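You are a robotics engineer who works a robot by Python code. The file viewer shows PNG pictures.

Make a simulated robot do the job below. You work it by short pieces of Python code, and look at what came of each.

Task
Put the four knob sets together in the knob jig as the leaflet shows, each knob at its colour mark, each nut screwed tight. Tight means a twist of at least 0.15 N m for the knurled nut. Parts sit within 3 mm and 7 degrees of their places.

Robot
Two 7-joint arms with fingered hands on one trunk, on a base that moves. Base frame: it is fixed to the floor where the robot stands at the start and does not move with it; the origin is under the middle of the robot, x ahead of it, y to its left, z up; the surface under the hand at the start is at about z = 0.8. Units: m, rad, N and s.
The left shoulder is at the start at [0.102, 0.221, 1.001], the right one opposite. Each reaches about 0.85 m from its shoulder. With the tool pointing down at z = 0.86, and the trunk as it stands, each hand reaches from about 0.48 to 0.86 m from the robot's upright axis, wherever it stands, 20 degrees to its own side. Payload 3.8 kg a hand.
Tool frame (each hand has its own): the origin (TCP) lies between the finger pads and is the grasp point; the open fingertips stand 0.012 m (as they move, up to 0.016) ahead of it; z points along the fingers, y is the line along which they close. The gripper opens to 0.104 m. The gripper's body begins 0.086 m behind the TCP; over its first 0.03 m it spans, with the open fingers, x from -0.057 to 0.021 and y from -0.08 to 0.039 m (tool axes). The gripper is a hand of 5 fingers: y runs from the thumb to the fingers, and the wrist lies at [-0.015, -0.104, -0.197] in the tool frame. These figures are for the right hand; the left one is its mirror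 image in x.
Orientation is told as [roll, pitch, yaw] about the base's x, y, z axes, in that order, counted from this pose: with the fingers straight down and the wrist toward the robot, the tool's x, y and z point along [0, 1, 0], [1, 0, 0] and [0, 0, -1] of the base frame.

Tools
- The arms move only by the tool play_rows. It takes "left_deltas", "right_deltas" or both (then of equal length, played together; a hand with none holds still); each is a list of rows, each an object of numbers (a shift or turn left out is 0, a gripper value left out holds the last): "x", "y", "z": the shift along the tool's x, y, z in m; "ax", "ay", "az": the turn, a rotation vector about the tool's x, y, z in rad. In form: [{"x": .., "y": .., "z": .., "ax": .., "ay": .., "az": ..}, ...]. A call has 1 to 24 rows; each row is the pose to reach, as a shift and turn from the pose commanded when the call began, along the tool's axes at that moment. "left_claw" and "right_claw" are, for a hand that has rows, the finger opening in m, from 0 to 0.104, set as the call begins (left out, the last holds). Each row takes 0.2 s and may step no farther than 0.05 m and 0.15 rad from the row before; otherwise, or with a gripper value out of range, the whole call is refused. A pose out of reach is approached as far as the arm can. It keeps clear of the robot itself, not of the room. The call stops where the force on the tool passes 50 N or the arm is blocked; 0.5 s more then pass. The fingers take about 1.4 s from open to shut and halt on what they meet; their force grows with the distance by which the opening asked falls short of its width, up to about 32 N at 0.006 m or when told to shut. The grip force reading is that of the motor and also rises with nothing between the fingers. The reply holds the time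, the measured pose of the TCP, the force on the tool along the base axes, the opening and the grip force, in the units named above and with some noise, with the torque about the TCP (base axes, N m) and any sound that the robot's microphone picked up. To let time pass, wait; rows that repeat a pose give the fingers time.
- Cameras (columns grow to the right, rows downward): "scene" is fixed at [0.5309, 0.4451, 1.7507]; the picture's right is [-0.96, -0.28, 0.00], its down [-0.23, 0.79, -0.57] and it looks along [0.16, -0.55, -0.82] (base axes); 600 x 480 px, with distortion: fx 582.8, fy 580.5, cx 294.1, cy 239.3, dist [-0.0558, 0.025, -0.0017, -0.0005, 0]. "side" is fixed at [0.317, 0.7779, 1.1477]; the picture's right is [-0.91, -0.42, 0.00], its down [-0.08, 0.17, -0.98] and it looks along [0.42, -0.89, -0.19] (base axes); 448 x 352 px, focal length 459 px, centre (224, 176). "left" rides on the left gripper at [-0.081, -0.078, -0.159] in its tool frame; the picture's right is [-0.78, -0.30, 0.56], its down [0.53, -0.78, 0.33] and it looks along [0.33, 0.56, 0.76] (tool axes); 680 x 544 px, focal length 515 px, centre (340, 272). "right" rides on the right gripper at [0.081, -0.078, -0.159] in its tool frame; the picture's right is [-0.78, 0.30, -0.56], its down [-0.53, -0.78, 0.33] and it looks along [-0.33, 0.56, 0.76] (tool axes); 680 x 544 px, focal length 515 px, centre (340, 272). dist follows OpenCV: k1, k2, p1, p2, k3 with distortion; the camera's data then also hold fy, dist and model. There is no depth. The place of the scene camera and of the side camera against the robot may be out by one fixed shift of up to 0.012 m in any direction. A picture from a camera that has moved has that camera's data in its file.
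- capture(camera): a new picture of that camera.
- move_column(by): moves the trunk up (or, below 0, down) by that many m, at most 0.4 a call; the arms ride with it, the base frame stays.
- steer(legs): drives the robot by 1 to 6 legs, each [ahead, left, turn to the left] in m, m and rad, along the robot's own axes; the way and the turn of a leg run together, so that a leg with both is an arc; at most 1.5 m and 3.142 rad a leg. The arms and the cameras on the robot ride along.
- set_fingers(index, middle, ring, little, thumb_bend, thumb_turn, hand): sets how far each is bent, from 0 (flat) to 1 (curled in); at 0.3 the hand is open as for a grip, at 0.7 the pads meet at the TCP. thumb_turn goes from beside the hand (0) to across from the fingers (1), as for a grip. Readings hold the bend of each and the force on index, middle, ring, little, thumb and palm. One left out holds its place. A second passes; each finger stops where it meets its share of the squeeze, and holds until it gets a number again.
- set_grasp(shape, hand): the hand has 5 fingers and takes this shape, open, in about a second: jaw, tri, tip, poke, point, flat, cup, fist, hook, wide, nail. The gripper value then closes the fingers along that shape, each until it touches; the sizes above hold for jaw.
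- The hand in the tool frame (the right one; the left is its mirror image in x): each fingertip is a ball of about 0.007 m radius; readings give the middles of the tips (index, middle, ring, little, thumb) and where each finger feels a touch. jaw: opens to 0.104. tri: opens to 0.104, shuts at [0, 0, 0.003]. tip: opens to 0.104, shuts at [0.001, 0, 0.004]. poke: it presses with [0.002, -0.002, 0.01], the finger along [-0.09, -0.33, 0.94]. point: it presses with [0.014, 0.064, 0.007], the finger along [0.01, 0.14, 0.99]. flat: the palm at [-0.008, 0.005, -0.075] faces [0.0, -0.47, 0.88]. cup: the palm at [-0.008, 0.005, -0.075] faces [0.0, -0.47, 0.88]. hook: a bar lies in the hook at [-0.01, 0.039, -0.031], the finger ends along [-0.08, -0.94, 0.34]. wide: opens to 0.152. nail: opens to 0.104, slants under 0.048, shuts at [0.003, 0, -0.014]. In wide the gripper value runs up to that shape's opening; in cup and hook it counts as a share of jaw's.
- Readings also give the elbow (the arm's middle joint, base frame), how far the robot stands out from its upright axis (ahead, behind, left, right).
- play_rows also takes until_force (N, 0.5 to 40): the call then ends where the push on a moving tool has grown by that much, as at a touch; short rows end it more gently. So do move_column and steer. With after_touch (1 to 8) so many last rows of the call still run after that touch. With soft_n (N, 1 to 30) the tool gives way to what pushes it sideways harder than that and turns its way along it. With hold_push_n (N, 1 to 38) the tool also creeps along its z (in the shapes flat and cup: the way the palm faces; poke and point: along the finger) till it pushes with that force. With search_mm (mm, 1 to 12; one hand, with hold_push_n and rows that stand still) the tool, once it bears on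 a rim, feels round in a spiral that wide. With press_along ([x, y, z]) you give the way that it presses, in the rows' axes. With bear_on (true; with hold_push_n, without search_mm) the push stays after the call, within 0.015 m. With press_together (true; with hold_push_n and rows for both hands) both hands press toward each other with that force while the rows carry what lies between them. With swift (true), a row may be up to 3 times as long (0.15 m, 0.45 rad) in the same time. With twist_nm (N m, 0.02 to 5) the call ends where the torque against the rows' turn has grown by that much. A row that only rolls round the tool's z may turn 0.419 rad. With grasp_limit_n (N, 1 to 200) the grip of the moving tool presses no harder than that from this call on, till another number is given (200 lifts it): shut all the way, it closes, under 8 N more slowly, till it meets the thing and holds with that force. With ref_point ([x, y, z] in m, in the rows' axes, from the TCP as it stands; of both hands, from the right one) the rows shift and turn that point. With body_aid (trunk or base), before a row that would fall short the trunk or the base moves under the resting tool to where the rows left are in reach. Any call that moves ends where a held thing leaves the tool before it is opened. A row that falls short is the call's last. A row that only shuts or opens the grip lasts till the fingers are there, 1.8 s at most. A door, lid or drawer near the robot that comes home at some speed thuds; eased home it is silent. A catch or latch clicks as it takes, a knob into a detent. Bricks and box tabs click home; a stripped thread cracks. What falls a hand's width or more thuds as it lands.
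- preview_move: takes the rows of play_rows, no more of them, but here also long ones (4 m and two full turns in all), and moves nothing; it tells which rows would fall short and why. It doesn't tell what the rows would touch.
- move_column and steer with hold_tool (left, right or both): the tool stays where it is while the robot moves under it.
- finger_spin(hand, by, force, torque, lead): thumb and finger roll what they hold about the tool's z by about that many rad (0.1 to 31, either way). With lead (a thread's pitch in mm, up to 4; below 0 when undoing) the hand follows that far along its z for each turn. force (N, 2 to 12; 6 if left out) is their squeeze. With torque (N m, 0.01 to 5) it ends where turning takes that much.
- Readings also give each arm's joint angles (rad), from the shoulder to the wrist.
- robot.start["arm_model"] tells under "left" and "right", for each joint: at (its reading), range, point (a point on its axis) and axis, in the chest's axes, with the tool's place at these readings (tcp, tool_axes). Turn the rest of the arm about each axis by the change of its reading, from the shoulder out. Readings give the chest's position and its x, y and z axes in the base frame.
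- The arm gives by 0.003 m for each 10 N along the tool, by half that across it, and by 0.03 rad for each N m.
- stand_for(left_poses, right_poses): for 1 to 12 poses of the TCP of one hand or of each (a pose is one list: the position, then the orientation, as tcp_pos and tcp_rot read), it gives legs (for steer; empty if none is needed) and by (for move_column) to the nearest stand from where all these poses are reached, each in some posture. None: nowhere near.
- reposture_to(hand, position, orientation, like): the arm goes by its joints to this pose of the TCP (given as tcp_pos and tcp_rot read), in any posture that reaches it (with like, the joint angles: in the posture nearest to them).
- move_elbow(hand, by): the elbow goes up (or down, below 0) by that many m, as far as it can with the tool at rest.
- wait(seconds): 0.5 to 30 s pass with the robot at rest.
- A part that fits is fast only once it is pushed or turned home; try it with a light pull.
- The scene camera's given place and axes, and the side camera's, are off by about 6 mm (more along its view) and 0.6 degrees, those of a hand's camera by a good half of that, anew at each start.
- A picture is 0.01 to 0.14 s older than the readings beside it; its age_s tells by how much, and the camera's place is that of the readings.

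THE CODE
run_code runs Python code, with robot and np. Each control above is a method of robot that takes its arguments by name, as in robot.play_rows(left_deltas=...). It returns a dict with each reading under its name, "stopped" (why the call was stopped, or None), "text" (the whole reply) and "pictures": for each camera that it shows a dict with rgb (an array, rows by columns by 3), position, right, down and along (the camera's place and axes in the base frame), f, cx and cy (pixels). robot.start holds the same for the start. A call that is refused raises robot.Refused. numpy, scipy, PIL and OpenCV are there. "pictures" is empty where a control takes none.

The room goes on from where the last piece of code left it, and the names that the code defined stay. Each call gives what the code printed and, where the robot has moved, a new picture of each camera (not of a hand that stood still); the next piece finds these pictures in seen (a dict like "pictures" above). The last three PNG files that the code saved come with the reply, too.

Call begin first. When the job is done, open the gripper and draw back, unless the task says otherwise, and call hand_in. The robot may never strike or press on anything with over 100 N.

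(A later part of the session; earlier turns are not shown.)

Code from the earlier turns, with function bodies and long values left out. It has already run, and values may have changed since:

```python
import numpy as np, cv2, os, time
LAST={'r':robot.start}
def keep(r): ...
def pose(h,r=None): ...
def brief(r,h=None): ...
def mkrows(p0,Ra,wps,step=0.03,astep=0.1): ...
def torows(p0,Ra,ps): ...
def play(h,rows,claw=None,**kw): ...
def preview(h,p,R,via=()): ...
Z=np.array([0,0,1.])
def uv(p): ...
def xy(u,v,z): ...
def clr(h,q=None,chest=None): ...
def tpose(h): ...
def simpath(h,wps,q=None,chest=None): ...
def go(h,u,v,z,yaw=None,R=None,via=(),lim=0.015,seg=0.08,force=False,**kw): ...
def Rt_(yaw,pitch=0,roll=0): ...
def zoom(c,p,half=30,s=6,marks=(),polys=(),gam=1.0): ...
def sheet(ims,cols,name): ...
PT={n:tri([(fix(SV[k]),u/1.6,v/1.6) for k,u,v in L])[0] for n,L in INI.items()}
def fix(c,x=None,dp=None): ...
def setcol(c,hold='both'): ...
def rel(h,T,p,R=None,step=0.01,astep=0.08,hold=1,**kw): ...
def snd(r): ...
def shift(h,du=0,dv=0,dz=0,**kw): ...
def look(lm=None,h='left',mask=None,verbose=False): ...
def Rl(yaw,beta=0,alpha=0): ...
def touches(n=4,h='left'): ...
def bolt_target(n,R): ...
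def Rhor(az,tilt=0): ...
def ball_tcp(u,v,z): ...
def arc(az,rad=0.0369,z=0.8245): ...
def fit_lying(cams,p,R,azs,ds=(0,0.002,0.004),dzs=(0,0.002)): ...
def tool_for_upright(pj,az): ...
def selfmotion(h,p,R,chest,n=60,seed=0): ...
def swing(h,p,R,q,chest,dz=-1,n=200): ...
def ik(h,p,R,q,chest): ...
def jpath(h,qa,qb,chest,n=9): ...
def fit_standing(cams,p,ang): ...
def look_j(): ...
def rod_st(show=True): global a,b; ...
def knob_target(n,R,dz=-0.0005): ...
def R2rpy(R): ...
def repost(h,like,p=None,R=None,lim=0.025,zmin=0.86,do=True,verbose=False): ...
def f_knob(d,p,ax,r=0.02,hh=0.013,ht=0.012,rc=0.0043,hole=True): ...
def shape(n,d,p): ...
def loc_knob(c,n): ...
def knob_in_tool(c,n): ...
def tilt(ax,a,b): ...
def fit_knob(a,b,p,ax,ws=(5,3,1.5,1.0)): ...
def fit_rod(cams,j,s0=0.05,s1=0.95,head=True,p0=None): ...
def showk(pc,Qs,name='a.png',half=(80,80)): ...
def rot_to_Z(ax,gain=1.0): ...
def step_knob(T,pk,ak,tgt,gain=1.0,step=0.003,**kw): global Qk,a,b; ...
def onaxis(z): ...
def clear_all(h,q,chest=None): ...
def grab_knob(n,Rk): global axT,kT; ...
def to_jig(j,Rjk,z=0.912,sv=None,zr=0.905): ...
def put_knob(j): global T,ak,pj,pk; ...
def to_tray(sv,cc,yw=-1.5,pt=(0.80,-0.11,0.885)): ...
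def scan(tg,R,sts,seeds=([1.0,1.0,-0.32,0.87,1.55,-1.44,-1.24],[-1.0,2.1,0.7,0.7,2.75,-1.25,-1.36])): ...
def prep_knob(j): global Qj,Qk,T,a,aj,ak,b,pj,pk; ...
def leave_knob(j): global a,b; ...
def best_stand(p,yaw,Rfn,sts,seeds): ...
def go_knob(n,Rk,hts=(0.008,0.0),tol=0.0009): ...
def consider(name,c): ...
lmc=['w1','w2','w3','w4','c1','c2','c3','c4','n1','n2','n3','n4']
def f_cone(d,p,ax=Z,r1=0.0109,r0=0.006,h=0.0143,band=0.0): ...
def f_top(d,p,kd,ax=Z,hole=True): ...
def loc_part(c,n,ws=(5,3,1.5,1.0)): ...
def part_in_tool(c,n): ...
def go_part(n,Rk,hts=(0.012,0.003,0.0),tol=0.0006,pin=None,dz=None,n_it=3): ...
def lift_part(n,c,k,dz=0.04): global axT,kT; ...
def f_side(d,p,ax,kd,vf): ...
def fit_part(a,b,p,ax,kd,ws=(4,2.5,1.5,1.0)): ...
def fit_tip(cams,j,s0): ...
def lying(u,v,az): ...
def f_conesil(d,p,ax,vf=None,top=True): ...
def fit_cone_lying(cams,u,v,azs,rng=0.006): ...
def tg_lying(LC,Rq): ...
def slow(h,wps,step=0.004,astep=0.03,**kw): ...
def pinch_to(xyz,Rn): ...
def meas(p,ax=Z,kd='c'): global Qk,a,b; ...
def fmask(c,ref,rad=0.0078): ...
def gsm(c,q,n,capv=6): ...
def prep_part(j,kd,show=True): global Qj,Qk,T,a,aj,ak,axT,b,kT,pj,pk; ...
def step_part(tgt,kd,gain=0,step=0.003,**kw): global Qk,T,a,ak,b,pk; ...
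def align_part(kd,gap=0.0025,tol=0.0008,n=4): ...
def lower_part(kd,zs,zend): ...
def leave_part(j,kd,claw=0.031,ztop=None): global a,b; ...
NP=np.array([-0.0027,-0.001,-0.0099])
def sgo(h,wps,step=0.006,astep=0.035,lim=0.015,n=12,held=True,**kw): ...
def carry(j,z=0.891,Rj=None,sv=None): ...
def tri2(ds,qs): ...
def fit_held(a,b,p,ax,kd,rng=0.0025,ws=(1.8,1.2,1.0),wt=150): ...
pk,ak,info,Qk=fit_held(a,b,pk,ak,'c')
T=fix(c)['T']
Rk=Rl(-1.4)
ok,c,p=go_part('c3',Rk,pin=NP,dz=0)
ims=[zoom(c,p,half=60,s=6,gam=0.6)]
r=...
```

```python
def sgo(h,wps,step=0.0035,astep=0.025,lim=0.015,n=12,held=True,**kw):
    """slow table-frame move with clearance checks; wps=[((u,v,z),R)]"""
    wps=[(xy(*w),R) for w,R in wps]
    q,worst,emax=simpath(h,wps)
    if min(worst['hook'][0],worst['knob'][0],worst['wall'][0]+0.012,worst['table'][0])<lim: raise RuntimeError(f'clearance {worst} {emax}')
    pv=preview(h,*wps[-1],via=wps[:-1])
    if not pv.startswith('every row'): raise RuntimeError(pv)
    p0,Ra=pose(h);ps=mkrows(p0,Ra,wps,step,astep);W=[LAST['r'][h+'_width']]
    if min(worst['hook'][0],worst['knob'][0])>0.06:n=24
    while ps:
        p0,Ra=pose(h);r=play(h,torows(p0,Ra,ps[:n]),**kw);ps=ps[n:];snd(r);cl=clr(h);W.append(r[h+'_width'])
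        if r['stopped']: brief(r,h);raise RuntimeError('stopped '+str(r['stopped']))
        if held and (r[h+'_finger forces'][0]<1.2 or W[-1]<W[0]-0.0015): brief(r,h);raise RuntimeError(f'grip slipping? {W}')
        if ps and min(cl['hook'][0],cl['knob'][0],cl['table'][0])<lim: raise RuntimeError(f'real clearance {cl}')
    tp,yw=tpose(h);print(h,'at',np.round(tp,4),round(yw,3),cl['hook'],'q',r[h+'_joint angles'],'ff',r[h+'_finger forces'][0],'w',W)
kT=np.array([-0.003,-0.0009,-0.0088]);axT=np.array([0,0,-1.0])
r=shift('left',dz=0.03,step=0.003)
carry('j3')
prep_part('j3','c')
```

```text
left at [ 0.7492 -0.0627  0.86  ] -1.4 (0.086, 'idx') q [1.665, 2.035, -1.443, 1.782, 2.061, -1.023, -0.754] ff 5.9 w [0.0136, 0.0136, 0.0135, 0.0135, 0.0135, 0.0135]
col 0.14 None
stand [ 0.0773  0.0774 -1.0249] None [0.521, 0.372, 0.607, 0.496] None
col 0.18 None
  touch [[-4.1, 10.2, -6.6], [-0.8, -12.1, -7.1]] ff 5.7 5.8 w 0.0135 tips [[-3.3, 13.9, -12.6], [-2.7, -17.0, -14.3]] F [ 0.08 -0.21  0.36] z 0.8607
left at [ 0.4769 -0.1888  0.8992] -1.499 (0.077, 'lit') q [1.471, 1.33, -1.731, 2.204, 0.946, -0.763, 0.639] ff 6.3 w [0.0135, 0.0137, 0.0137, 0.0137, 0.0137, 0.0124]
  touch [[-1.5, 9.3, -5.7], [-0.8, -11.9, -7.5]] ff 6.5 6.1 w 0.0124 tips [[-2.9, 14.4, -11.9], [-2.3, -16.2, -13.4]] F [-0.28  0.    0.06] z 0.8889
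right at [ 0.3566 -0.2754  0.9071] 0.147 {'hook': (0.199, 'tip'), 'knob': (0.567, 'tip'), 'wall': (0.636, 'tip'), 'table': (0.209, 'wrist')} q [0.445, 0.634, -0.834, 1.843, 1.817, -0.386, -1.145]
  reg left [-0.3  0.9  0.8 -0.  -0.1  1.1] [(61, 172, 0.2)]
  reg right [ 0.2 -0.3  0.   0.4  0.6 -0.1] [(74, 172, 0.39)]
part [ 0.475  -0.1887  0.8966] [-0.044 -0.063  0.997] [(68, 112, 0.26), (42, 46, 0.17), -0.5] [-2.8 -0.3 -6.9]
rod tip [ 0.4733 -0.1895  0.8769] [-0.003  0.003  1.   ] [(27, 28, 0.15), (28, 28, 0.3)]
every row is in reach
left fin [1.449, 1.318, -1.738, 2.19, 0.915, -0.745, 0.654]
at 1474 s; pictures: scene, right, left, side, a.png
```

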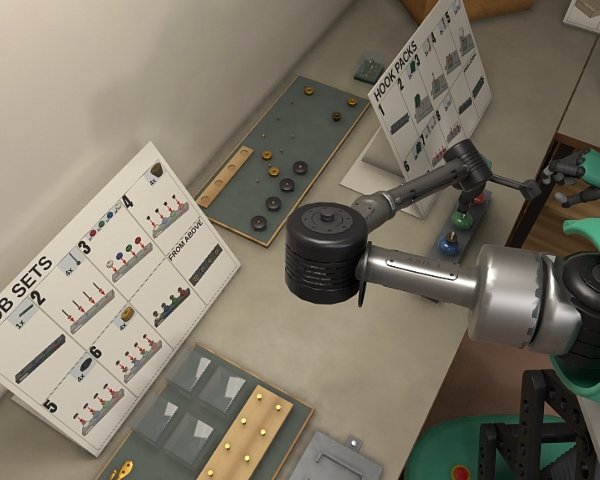

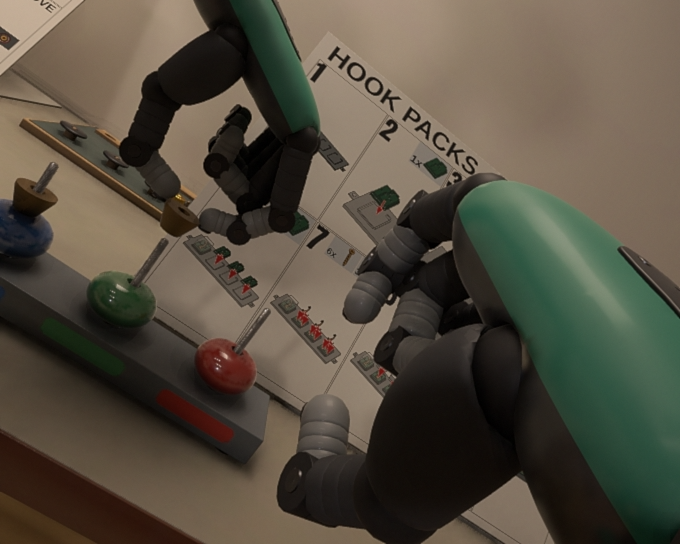

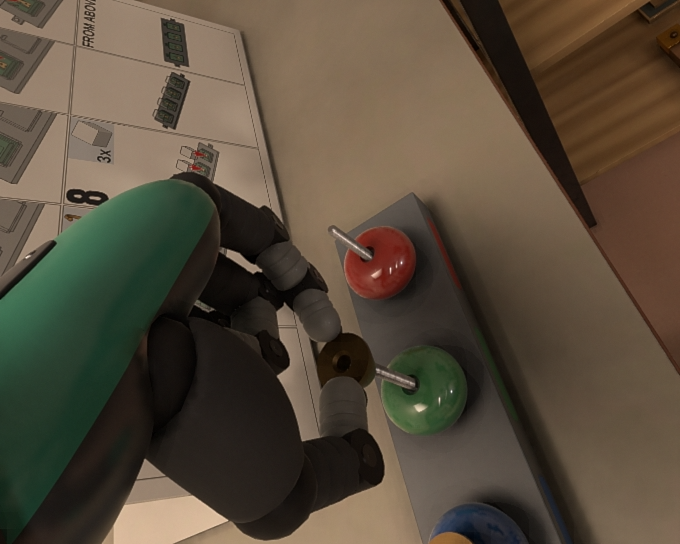

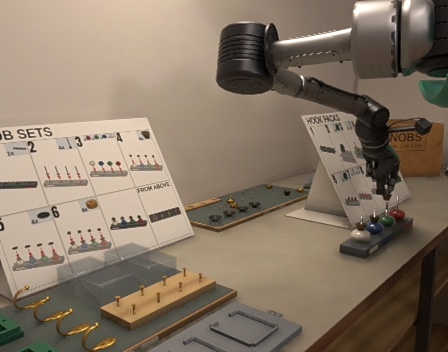

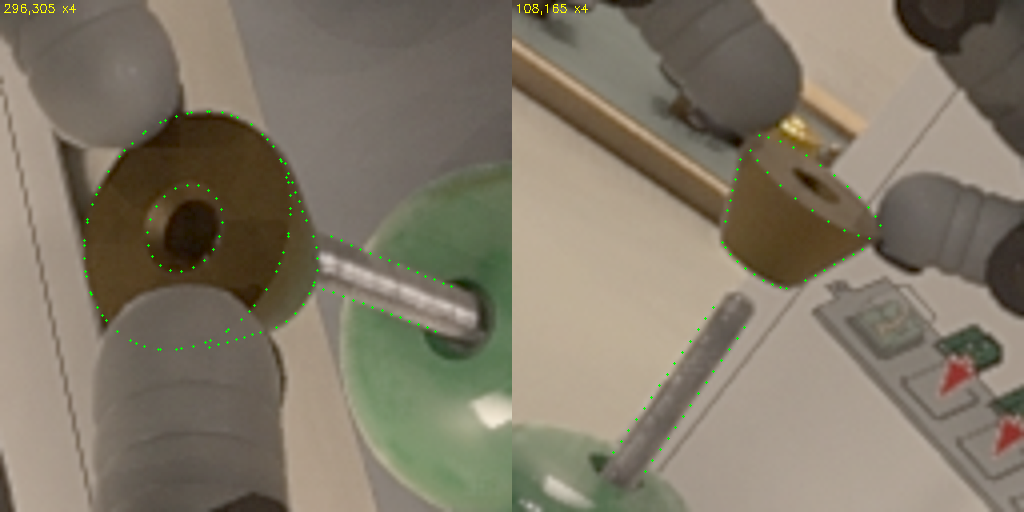

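```python
ok=align_part('c');print(ok)
if ok:
    ok=lower_part('c',(0.873,0.863),0.860);touches(1)
showk(pk-Z*0.004,(Qk,),half=(64,64))
if ok and pk[2]<0.862:leave_part('j3','c',ztop=0.86)
```

```text
F [-0.3, 0.2, -0.1] bottom-axis [ 0.  -0.1] top z 0.8945 axis [-0.009 -0.017] [(76, 112, 0.29), (43, 46, 0.19), 0.3] in tool [-3.  -0.4 -7.1]
True
  F [0.2, 0.2, 0.2] bottom-axis [2.1 0.3] top z 0.8837 axis [-0.001 -0.016] [(71, 112, 0.24), (42, 46, 0.16), 0.5] in tool [-3.3 -0.7 -7.7]
  F [0.9, 0.3, -0.7] bottom-axis [-1.9 -0. ] top z 0.873 axis [-0.002 -0.021] [(74, 112, 0.27), (41, 46, 0.25), 1.0] in tool [-3.4 -1.  -7.9]
  F [-0.5, 0.1, -0.8] bottom-axis [-0.  -0.5] top z 0.8627 axis [ 0.006 -0.02 ] [(68, 112, 0.29), (38, 46, 0.22), 0.5] in tool [-3.4 -0.9 -8. ]
  F [-0.4, -0.3, 0.4] bottom-axis [1.1 0.7] top z 0.8596 axis [-0.005  0.072] [(64, 112, 0.26), (41, 46, 0.38), 1.0] in tool [-3.4 -1.7 -7.2]
  touch [[-4.1, 8.4, -6.3], [-1.0, -12.7, -6.3]] ff 6.8 6.9 w 0.0134 tips [[-2.3, 12.5, -13.2], [-2.9, -18.3, -14.2]] F [0.03 0.11 0.65] z 0.8528
placed [-0.8  1.8] top z 0.8598 [-0.002  0.021  1.   ] [(53, 60, 0.16), (46, 46, 0.32)]
at 1491 s; pictures: scene, left, side, a.png, b.png
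```

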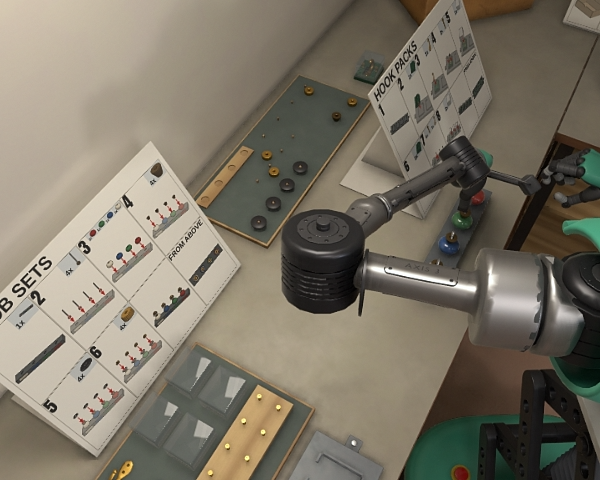

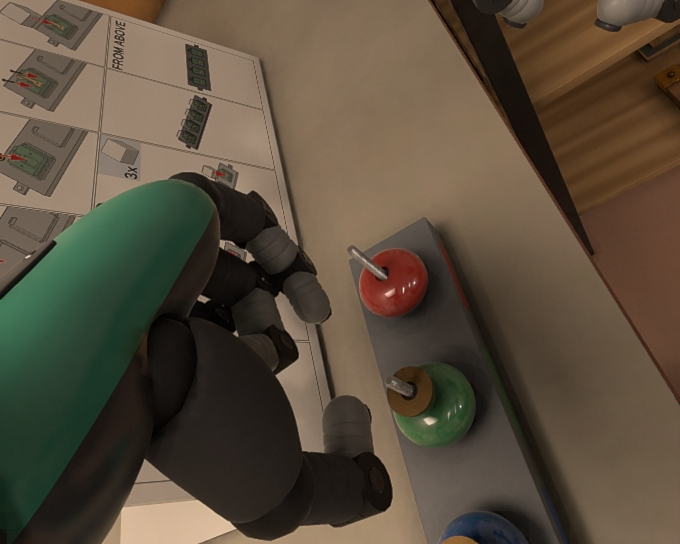

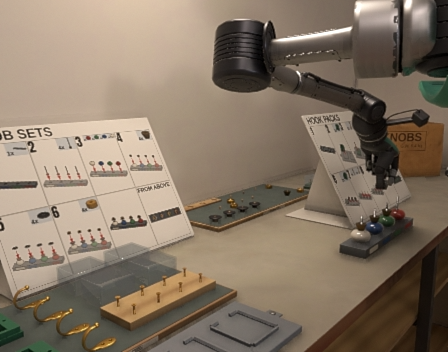

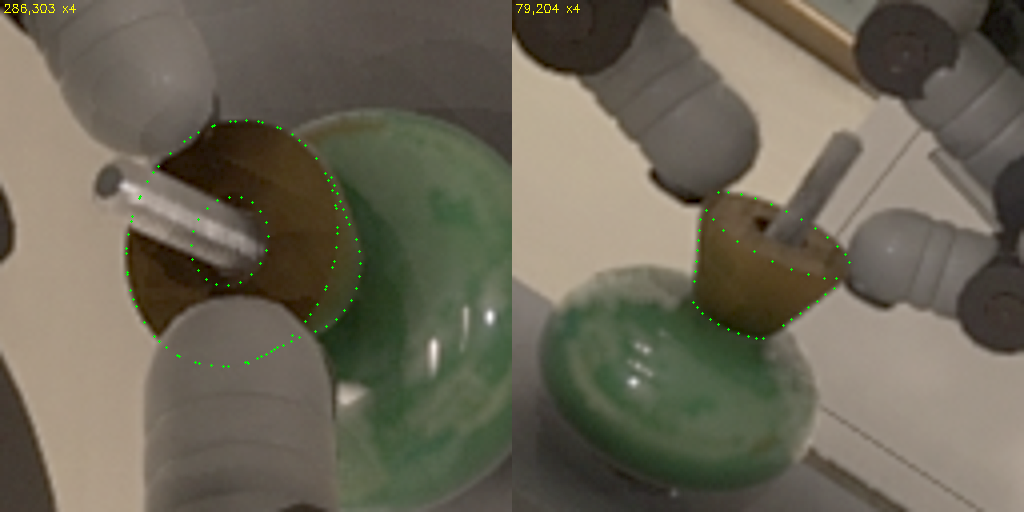

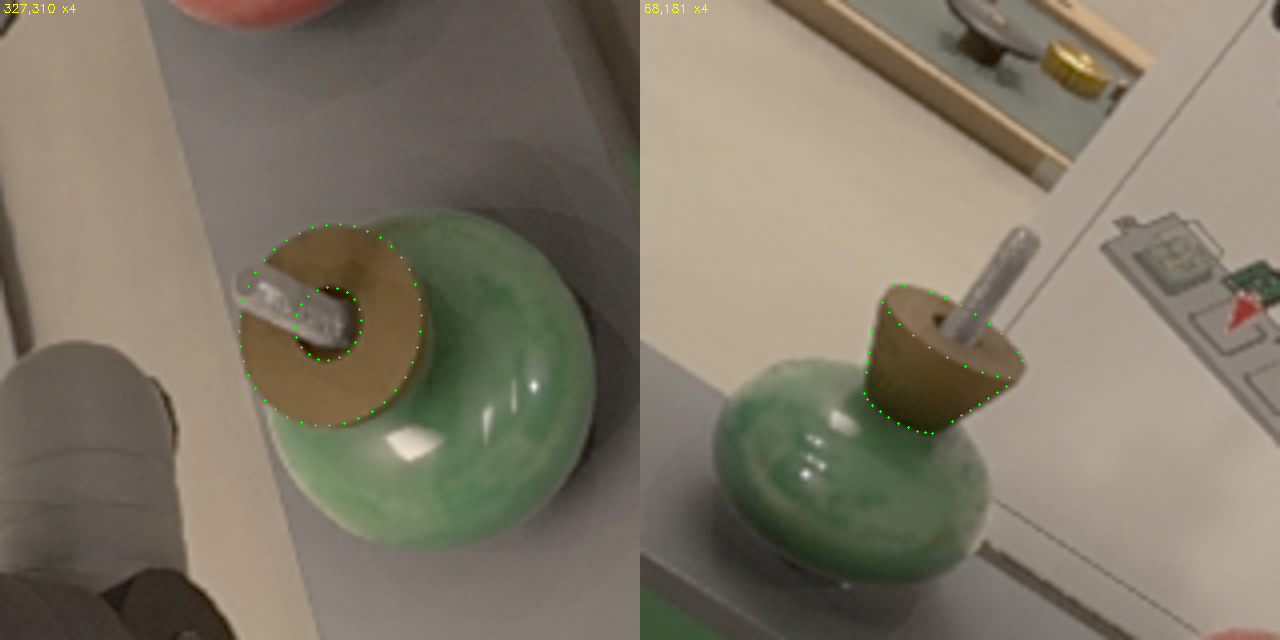

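```python
print(LAST['r']['left_joint angles'])
for yw,be in ((-1.6,-0.09),(-1.8,-0.09),(-1.8,0),(-2.0,0)):
    Rk=Rl(yw,be);tg=PT['c4']-Rk@NP;print('yaw',yw,be)
    scan(tg,Rk,[(0.08,v,-1.03,c) for v in (-0.03,-0.08) for c in (0.0,0.04)],seeds=([1.5,1.1,-1.0,0.87,1.8,-1.2,-1.24],[-0.84,2.4,-0.09,0.9,0.4,0.73,1.5]))
```

```text
[1.431, 1.367, -1.688, 2.218, 0.965, -0.712, 0.623]
yaw -1.6 -0.09
(0.08, -0.03, -1.03, 0.0) [([1.65, 1.0, -1.01, 0.8, 1.76, -1.34, -0.83], 0.0, (0.036, 'fore'), (0.088, 'wrist'), 0.052), ([-0.69, 2.49, -0.1, 0.8, 0.45, 1.09, 1.78], 0.0, (-0.01, 'fore'), (0.097, 'wrist'), 0.105)]
(0.08, -0.03, -1.03, 0.04) [([1.57, 0.91, -1.03, 0.64, 1.78, -1.29, -0.93], 0.0, (0.027, 'fore'), (0.089, 'wrist'), 0.085), ([-0.94, 2.49, -0.01, 0.65, 0.49, 1.09, 1.76], 0.0, (-0.012, 'fore'), (0.097, 'wrist'), 0.105)]
(0.08, -0.08, -1.03, 0.0) [([1.57, 1.17, -0.99, 0.97, 1.84, -1.34, -0.83], 0.0, (0.037, 'fore'), (0.088, 'wrist'), 0.051), ([-0.53, 2.41, -0.17, 0.97, 0.39, 1.05, 1.71], 0.0, (-0.009, 'fore'), (0.099, 'wrist'), 0.105)]
(0.08, -0.08, -1.03, 0.04) [([1.47, 1.1, -1.02, 0.86, 1.86, -1.27, -0.91], 0.0, (0.032, 'fore'), (0.089, 'wrist'), 0.084), ([-0.76, 2.4, -0.09, 0.86, 0.44, 1.03, 1.67], 0.0, (-0.007, 'fore'), (0.099, 'wrist'), 0.105)]
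yaw -1.8 -0.09
(0.08, -0.03, -1.03, 0.0) [([1.76, 0.84, -1.02, 0.48, 1.75, -1.51, -1.14], 0.0, (0.014, 'fore'), (0.071, 'wrist'), 0.059), ([-0.9, 2.49, 0.01, 0.48, 0.45, 1.34, 1.68], 0.0, (-0.015, 'fore'), (0.076, 'wrist'), 0.09)]
(0.08, -0.03, -1.03, 0.04) [([1.65, 0.75, -0.86, 0.34, 1.61, -1.48, -1.23], 0.008, (0.0, 'fore'), (0.079, 'wrist'), 0.092), ([-1.15, 2.52, 0.12, 0.03, 0.55, 1.48, 1.73], 0.109, (-0.011, 'fore'), (0.08, 'wrist'), 0.113)]
(0.08, -0.08, -1.03, 0.0) [([1.64, 1.06, -0.99, 0.75, 1.84, -1.5, -1.08], 0.0, (0.023, 'fore'), (0.07, 'wrist'), 0.053), ([-0.69, 2.4, -0.08, 0.76, 0.38, 1.26, 1.59], 0.0, (-0.019, 'fore'), (0.078, 'wrist'), 0.102)]
(0.08, -0.08, -1.03, 0.04) [([1.57, 0.97, -1.02, 0.6, 1.85, -1.45, -1.19], 0.0, (0.014, 'fore'), (0.071, 'wrist'), 0.087), ([-0.95, 2.41, 0.01, 0.6, 0.43, 1.27, 1.57], 0.0, (-0.022, 'fore'), (0.079, 'wrist'), 0.105)]
yaw -1.8 0
(0.08, -0.03, -1.03, 0.0) [([1.68, 0.96, -1.01, 0.74, 1.76, -1.4, -1.07], 0.0, (0.028, 'fore'), (0.085, 'wrist'), 0.053), ([-0.73, 2.48, -0.04, 0.74, 0.4, 1.16, 1.6], 0.0, (-0.01, 'fore'), (0.093, 'wrist'), 0.103)]
(0.08, -0.03, -1.03, 0.04) [([1.6, 0.87, -1.03, 0.56, 1.78, -1.35, -1.18], 0.0, (0.018, 'fore'), (0.087, 'wrist'), 0.087), ([-0.99, 2.49, 0.05, 0.57, 0.45, 1.17, 1.58], 0.0, (-0.013, 'fore'), (0.093, 'wrist'), 0.107)]
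(0.08, -0.08, -1.03, 0.0) [([1.59, 1.14, -0.98, 0.92, 1.84, -1.4, -1.05], 0.0, (0.031, 'fore'), (0.085, 'wrist'), 0.051), ([-0.56, 2.4, -0.12, 0.92, 0.34, 1.11, 1.53], 0.0, (-0.009, 'fore'), (0.095, 'wrist'), 0.107)]
(0.08, -0.08, -1.03, 0.04) [([1.49, 1.07, -1.01, 0.81, 1.86, -1.33, -1.14], 0.0, (0.025, 'fore'), (0.086, 'wrist'), 0.084), ([-0.8, 2.4, -0.04, 0.81, 0.39, 1.1, 1.49], 0.0, (-0.008, 'fore'), (0.095, 'wrist'), 0.107)]
yaw -2.0 0
(0.08, -0.03, -1.03, 0.0) [([1.81, 0.78, -1.03, 0.35, 1.73, -1.57, -1.41], 0.0, (0.002, 'fore'), (0.069, 'wrist'), 0.063), ([-0.99, 2.5, 0.08, 0.35, 0.42, 1.44, 1.51], 0.0, (-0.02, 'fore'), (0.074, 'wrist'), 0.081)]
(0.08, -0.03, -1.03, 0.04) [([-1.15, 2.47, 1.22, 0.14, 2.6, -1.47, -1.57], 0.102, (-0.008, 'fore'), (0.081, 'wrist'), 0.123), ([-1.15, 2.57, 0.34, 0.03, 0.53, 1.76, 1.62], 0.157, (-0.018, 'fore'), (0.093, 'wrist'), 0.115)]
(0.08, -0.08, -1.03, 0.0) [([1.67, 1.02, -0.99, 0.71, 1.83, -1.56, -1.31], 0.0, (0.018, 'fore'), (0.068, 'wrist'), 0.054), ([-0.72, 2.4, -0.03, 0.71, 0.34, 1.33, 1.4], 0.0, (-0.023, 'fore'), (0.075, 'wrist'), 0.101)]
(0.08, -0.08, -1.03, 0.04) [([1.6, 0.92, -1.03, 0.53, 1.84, -1.51, -1.42], 0.0, (0.007, 'fore'), (0.07, 'wrist'), 0.089), ([-1.0, 2.41, 0.07, 0.53, 0.39, 1.34, 1.39], 0.0, (-0.028, 'fore'), (0.076, 'wrist'), 0.107)]
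at 1491 s; pictures: none, as the robot has not moved
```

```python
go('right',0.33,-0.23,0.91,R=Rt_(0.15,-0.8))
to_tray(-0.06,0.02,yw=-1.5,pt=(0.83,-0.13,0.875))
r=play('left',[{}]*2,claw=0.033)
Rk=Rl(-1.6,-0.06);tg=PT['c4']-Rk@NP
wps=[(xy(0.84,-0.25,0.855),Rk),(tg+Z*0.028,Rk),(tg,Rk)]
print(simpath('left',wps),preview('left',*wps[-1],via=wps[:-1])[:200])
```

```text
right at [ 0.3287 -0.2312  0.9086] 0.151 {'hook': (0.224, 'tip'), 'knob': (0.56, 'tip'), 'wall': (0.664, 'tip'), 'table': (0.234, 'wrist')} q [0.375, 0.75, -0.897, 2.021, 1.749, -0.267, -1.075]
left at [ 0.6216 -0.0401  0.9221] -1.452 {'hook': (0.092, 'idx'), 'knob': (0.226, 'palm'), 'wall': (0.324, 'wrist'), 'table': (0.219, 'wrist')} q [1.431, 1.864, -1.644, 2.094, 1.67, -0.654, -0.295]
col 0.11 None
left at [ 0.8304 -0.1296  0.8763] -1.496 {'hook': (0.103, 'cam'), 'knob': (0.089, 'wrist'), 'wall': (0.118, 'wrist'), 'table': (0.17, 'wrist')} q [1.553, 1.255, -1.506, 1.009, 2.065, -1.002, -0.888]
stand [ 0.0823 -0.0634 -1.0279] None [0.507, 0.351, 0.726, 0.491] None
col 0.02 None
{'hook': (0.104, 'cam'), 'knob': (0.087, 'wrist'), 'wall': (0.116, 'lit'), 'table': (0.118, 'upper')} [1.606, 1.747, -1.229, 1.34, 2.093, -1.257, -0.923]
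(array([ 1.6281,  1.1328, -1.2138,  0.9319,  1.9227, -1.221 , -0.8575]), {'hook': (0.036, 'cam'), 'knob': (0.099, 'wrist'), 'wall': (0.085, 'wrist'), 'table': (0.078, 'upper')}, np.float64(1.510787625862184e-07)) every row is in reach
left fingertips at the last pose, as now bent (base frame): [[0.716, -0.554, 0.83], [0.735, -0.532, 0.863], [0.752, -0.533, 0.87], [0.764, -0.535, 0.876], [0.729, -0.508, 0.832]]
at 1505 s; pictures: scene, right, left, side
```

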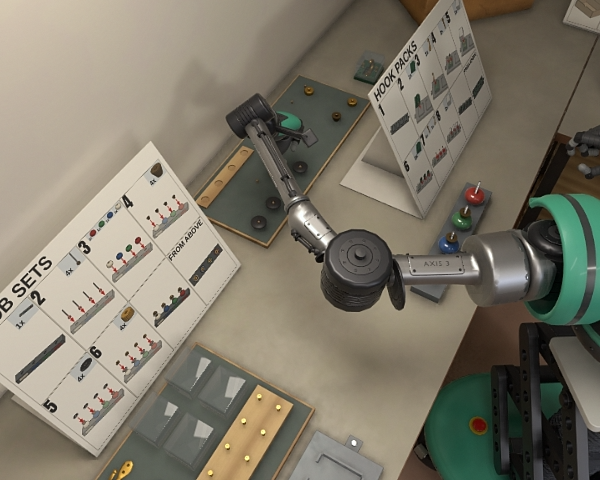

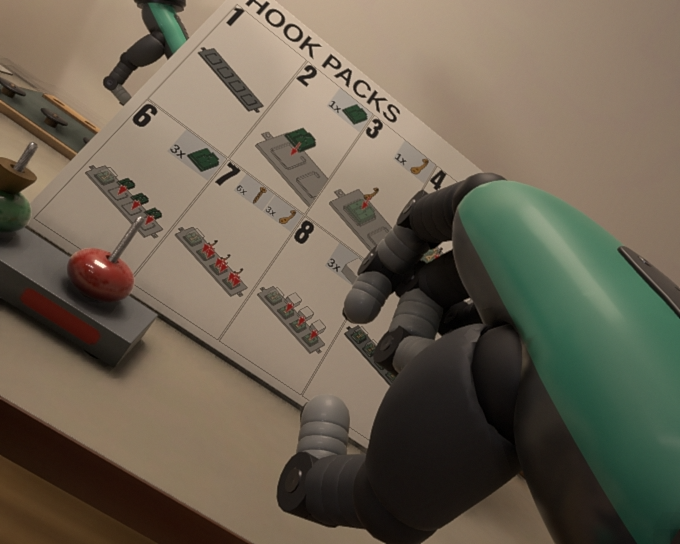

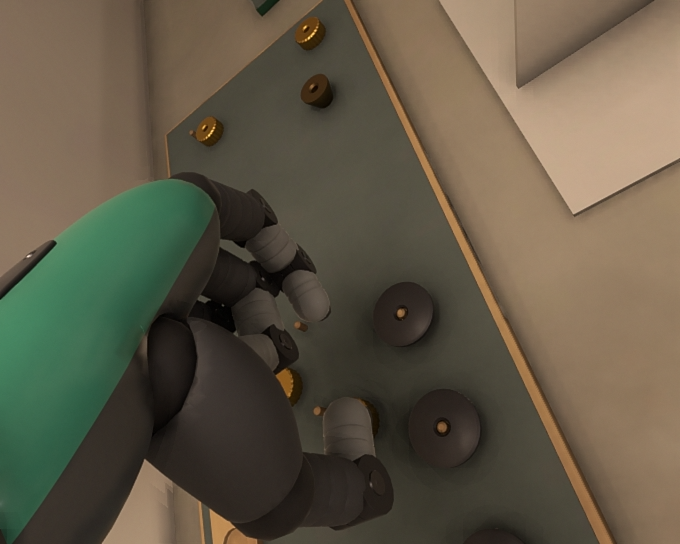

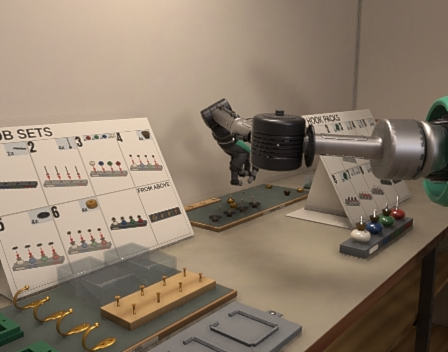

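```python
go('left',*uv(tg+Z*0.028),R=Rk,via=[(0.84,-0.25,0.855,Rk)],seg=0.05,until_force=4)
c=look(lmc,verbose=True);k,p=part_in_tool(c,'c4')
```

```text
left at [ 0.8302 -0.3411  0.8459] -1.604 {'hook': (0.036, 'fore'), 'knob': (0.213, 'fore'), 'wall': (0.094, 'wrist'), 'table': (0.081, 'upper')} q [1.656, 1.117, -1.15, 0.923, 1.866, -1.29, -0.826]
reg ['c4', 'n4'] [-0.2 -0.6  0.2 -0.   0.  -0. ] [0.1 0. ]
  part in tool [-0.6 -2.5 19. ] [(55, 60, 0.21)] tcp z 0.8459 moved [0.  0.1]
at 1517 s; pictures: scene, left, side
```

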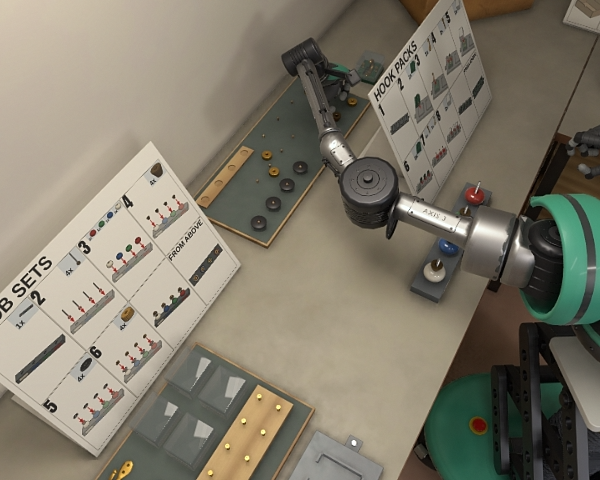

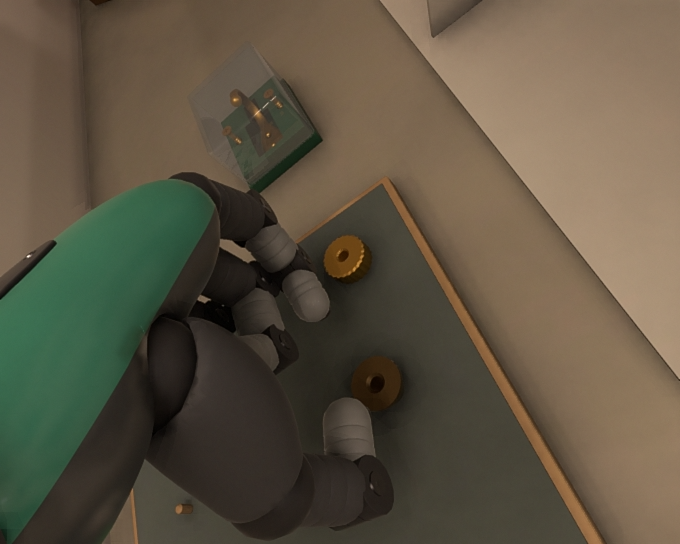

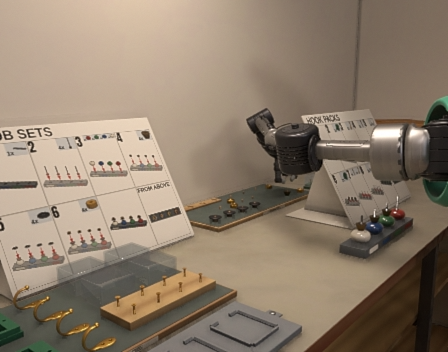

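```python
ok,c,p=go_part('c4',Rk,pin=NP,dz=0);print(ok,clr('left'))
k=fix(c)['T'][1].T@(p-fix(c)['T'][0])
ims=[zoom(c,p,half=60,s=6,gam=0.6)]
if ok:
    r=play('left',[{}]*3,claw=0.0,grasp_limit_n=4);snd(r);touches(2)
    r=shift('left',dz=0.006,step=0.001);touches(2)
    c2=look();ims.append(zoom(c2,p+Z*0.005,half=60,s=6,gam=0.6))
sheet(ims,2,'a.png')
```

```text
part in tool [-0.5 -2.3 19. ] [(53, 60, 0.26)] tcp z 0.8459 moved [0.1 0.1]
  part in tool [-2.7  1.5  2.7] [(57, 60, 0.21)] tcp z 0.8295 moved [0.1 0.1]
  part in tool [-2.5 -2.  -7.4] [(55, 60, 0.24)] tcp z 0.8197 moved [-0.  0.]
  part in tool [ -3.1  -0.3 -10. ] [(57, 60, 0.26)] tcp z 0.8167 moved [ 0. -0.]
True {'hook': (0.036, 'cam'), 'knob': (0.205, 'fore'), 'wall': (0.094, 'wrist'), 'table': (0.079, 'upper')}
  touch [[-1.4, 9.2, -8.4], [-1.1, -11.8, -7.0]] ff 6.7 7.1 w 0.014 tips [[-3.4, 14.4, -11.9], [-2.6, -16.8, -14.2]] F [0.12 0.32 1.9 ] z 0.8172
  touch [[-1.4, 9.0, -8.2], [-0.6, -11.8, -7.0]] ff 5.9 5.8 w 0.014 tips [[-3.4, 14.4, -11.9], [-2.6, -16.8, -14.2]] F [ 0.56  0.09 -0.45] z 0.8226
at 1528 s; pictures: scene, left, side, a.png
```

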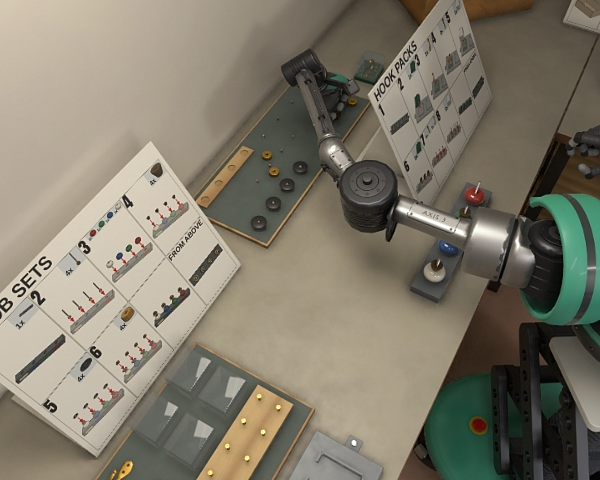

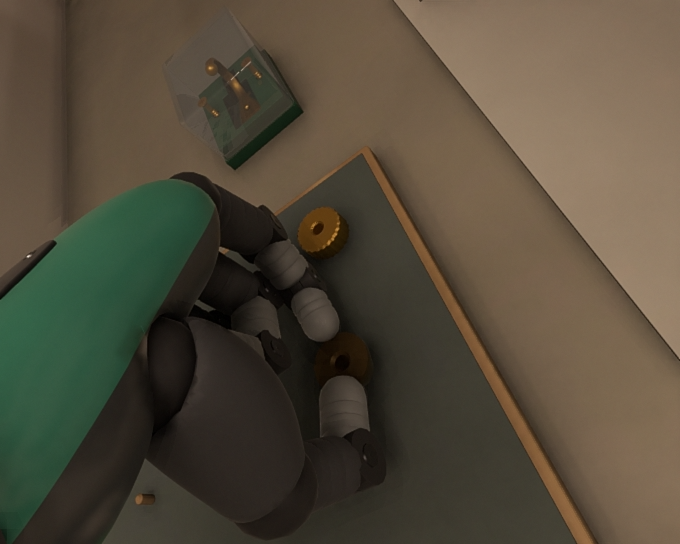

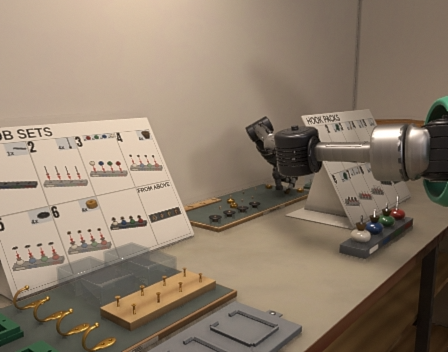

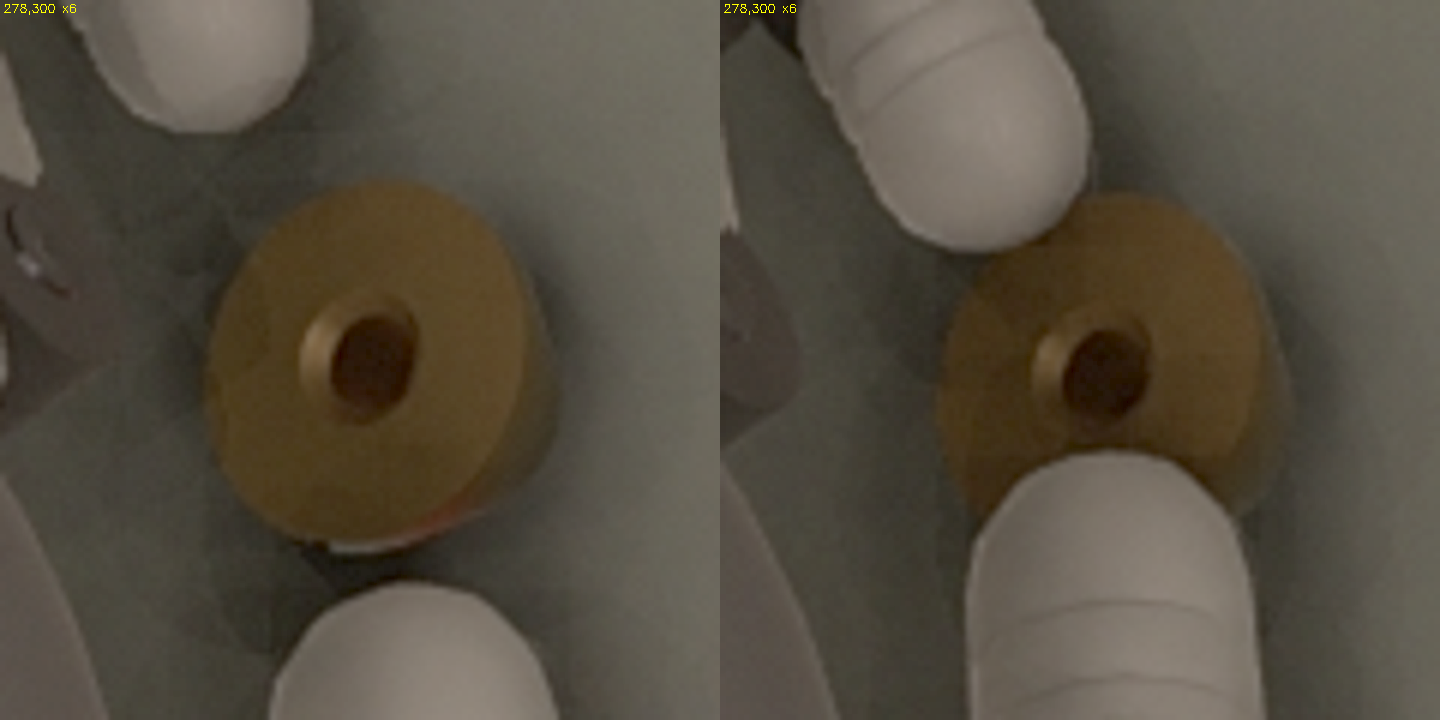

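```python
if 'c4' in lmc: lmc.remove('c4')
kT=np.array([-0.003,-0.0009,-0.0088]);axT=pose('left')[1].T@Z
sgo('left',[((0.832,-0.335,0.84),Rk),((0.838,-0.25,0.85),Rk),((0.83,-0.13,0.855),Rl(-1.5,-0.06))])
setcol(0.08)
carry('j4',Rj=Rl(-1.5,-0.03))
prep_part('j4','c')
```

```text
left at [ 0.8309 -0.1301  0.8555] -1.499 (0.108, 'cam') q [1.504, 1.728, -1.194, 1.288, 2.176, -1.253, -0.963] ff 6.0 w [0.0141, 0.0141, 0.0141, 0.0141, 0.0141, 0.0141, 0.0141]
col 0.08 None
left at [ 0.7486 -0.0666  0.8611] -1.397 (0.081, 'idx') q [1.407, 2.065, -1.471, 1.758, 2.234, -0.855, -0.946] ff 5.9 w [0.0141, 0.0141, 0.0141]
col 0.14 None
stand [ 0.0804  0.0612 -1.0259] None [0.513, 0.382, 0.612, 0.492] None
col 0.18 None
  touch [[-1.0, 9.1, -6.7], [-0.7, -12.5, -6.6]] ff 5.7 5.6 w 0.0141 tips [[-3.4, 14.4, -11.9], [-3.0, -17.5, -14.6]] F [-0.34 -0.4  -0.19] z 0.8614
left at [ 0.476  -0.2587  0.9003] -1.502 (0.078, 'lit') q [1.257, 1.14, -1.443, 2.03, 1.012, -0.846, 0.565] ff 5.7 w [0.0141, 0.0141, 0.0141, 0.0141, 0.0141, 0.0141, 0.0141]
  touch [[-0.8, 9.4, -6.1], [-0.9, -11.5, -7.0]] ff 5.6 5.5 w 0.0141 tips [[-3.4, 14.4, -11.9], [-3.0, -17.5, -14.6]] F [ 0.28 -0.07 -0.46] z 0.8917
right at [ 0.3554 -0.3499  0.9066] 0.148 {'hook': (0.199, 'tip'), 'knob': (0.616, 'tip'), 'wall': (0.636, 'tip'), 'table': (0.209, 'wrist')} q [0.483, 0.585, -0.726, 1.672, 1.979, -0.543, -1.309]
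  reg left [-0.2  1.  -0.  -0.1  0.2  0.7] [(39, 172, 0.15)]
  reg right [ 0.3  0.3 -0.6 -0.2  0.8  0.1] [(41, 172, 0.31)]
part [ 0.4734 -0.2586  0.899 ] [-0.069 -0.043  0.997] [(68, 112, 0.24), (41, 46, 0.25), 0.1] [-2.8 -0.8 -7.1]
rod tip [ 0.4733 -0.2598  0.8769] [-0.     0.005  1.   ] [(28, 28, 0.12), (27, 28, 0.38)]
every row is in reach
left fin [1.236, 1.129, -1.452, 2.016, 0.988, -0.827, 0.574]
at 1591 s; pictures: scene, right, left, side, a.png
```

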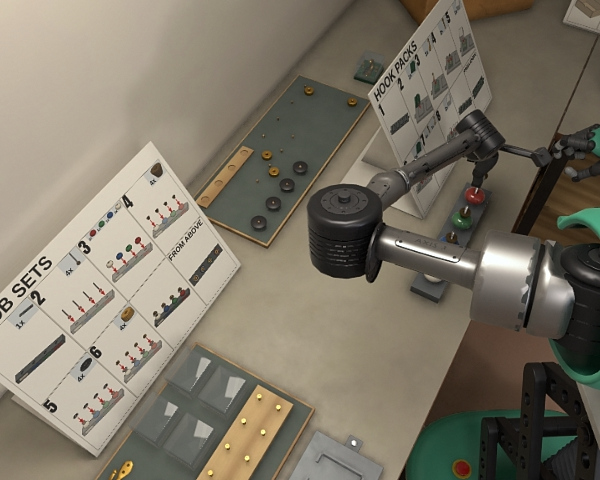

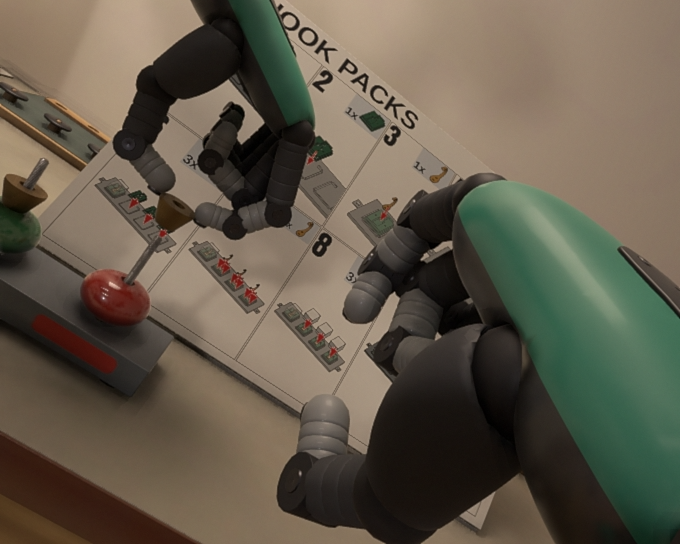

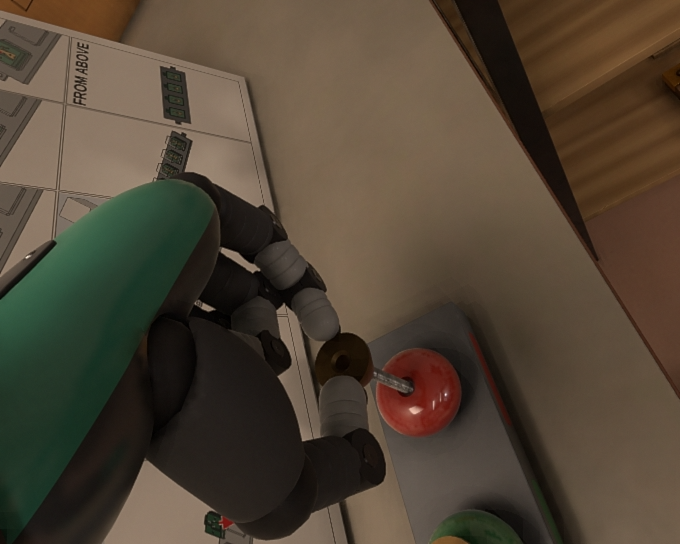

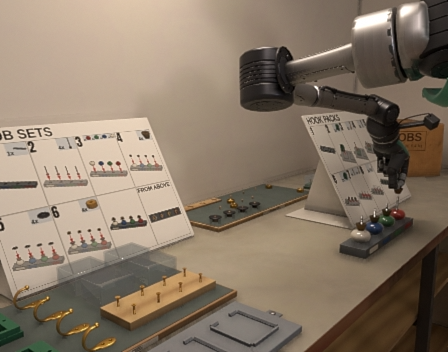

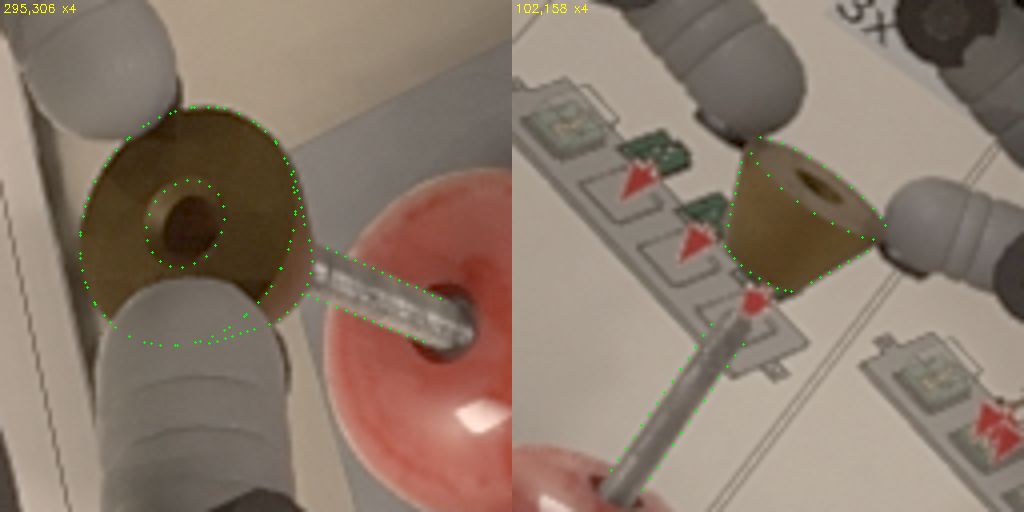

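```python
ok=align_part('c');print(ok)
if ok:
    ok=lower_part('c',(0.873,0.863),0.860);touches(1)
showk(pk-Z*0.004,(Qk,),half=(64,64))
if ok and pk[2]<0.862:leave_part('j4','c',ztop=0.86)
```

```text
F [0.0, 0.1, -1.1] bottom-axis [-0.4 -0.1] top z 0.8937 axis [-0.01  -0.014] [(75, 112, 0.28), (41, 46, 0.17), 0.2] in tool [-3.4 -1.  -8.2]
True
  F [-0.4, 0.0, -0.7] bottom-axis [ 0.7 -0.5] top z 0.8836 axis [-0.016 -0.009] [(77, 112, 0.23), (43, 46, 0.18), 0.5] in tool [-2.9 -0.4 -7.4]
  F [-0.3, 0.1, -0.5] bottom-axis [0.9 0.3] top z 0.8721 axis [-0.001  0.004] [(73, 112, 0.21), (41, 46, 0.27), 0.7] in tool [-3.6 -1.4 -8.9]
  F [-0.5, -0.2, 0.7] bottom-axis [ 1.3 -0. ] top z 0.8632 axis [-0.02  0.  ] [(65, 112, 0.25), (39, 46, 0.21), 0.7] in tool [-3.1 -0.8 -7.5]
  F [0.2, -0.8, 0.0] bottom-axis [0.  0.9] top z 0.8596 axis [-0.022 -0.001] [(66, 112, 0.26), (42, 46, 0.39), 1.2] in tool [-2.8 -0.7 -6.7]
  touch [[-0.9, 9.2, -7.0], [-1.0, -11.8, -6.8]] ff 5.6 5.5 w 0.0141 tips [[-3.4, 14.4, -11.9], [-3.0, -17.5, -14.6]] F [ 0.43 -0.49  0.05] z 0.8524
placed [-1.1  1.5] top z 0.8599 [ 0.007 -0.002  1.   ] [(57, 60, 0.19), (45, 46, 0.16)]
at 1608 s; pictures: scene, left, side, a.png, b.png
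```

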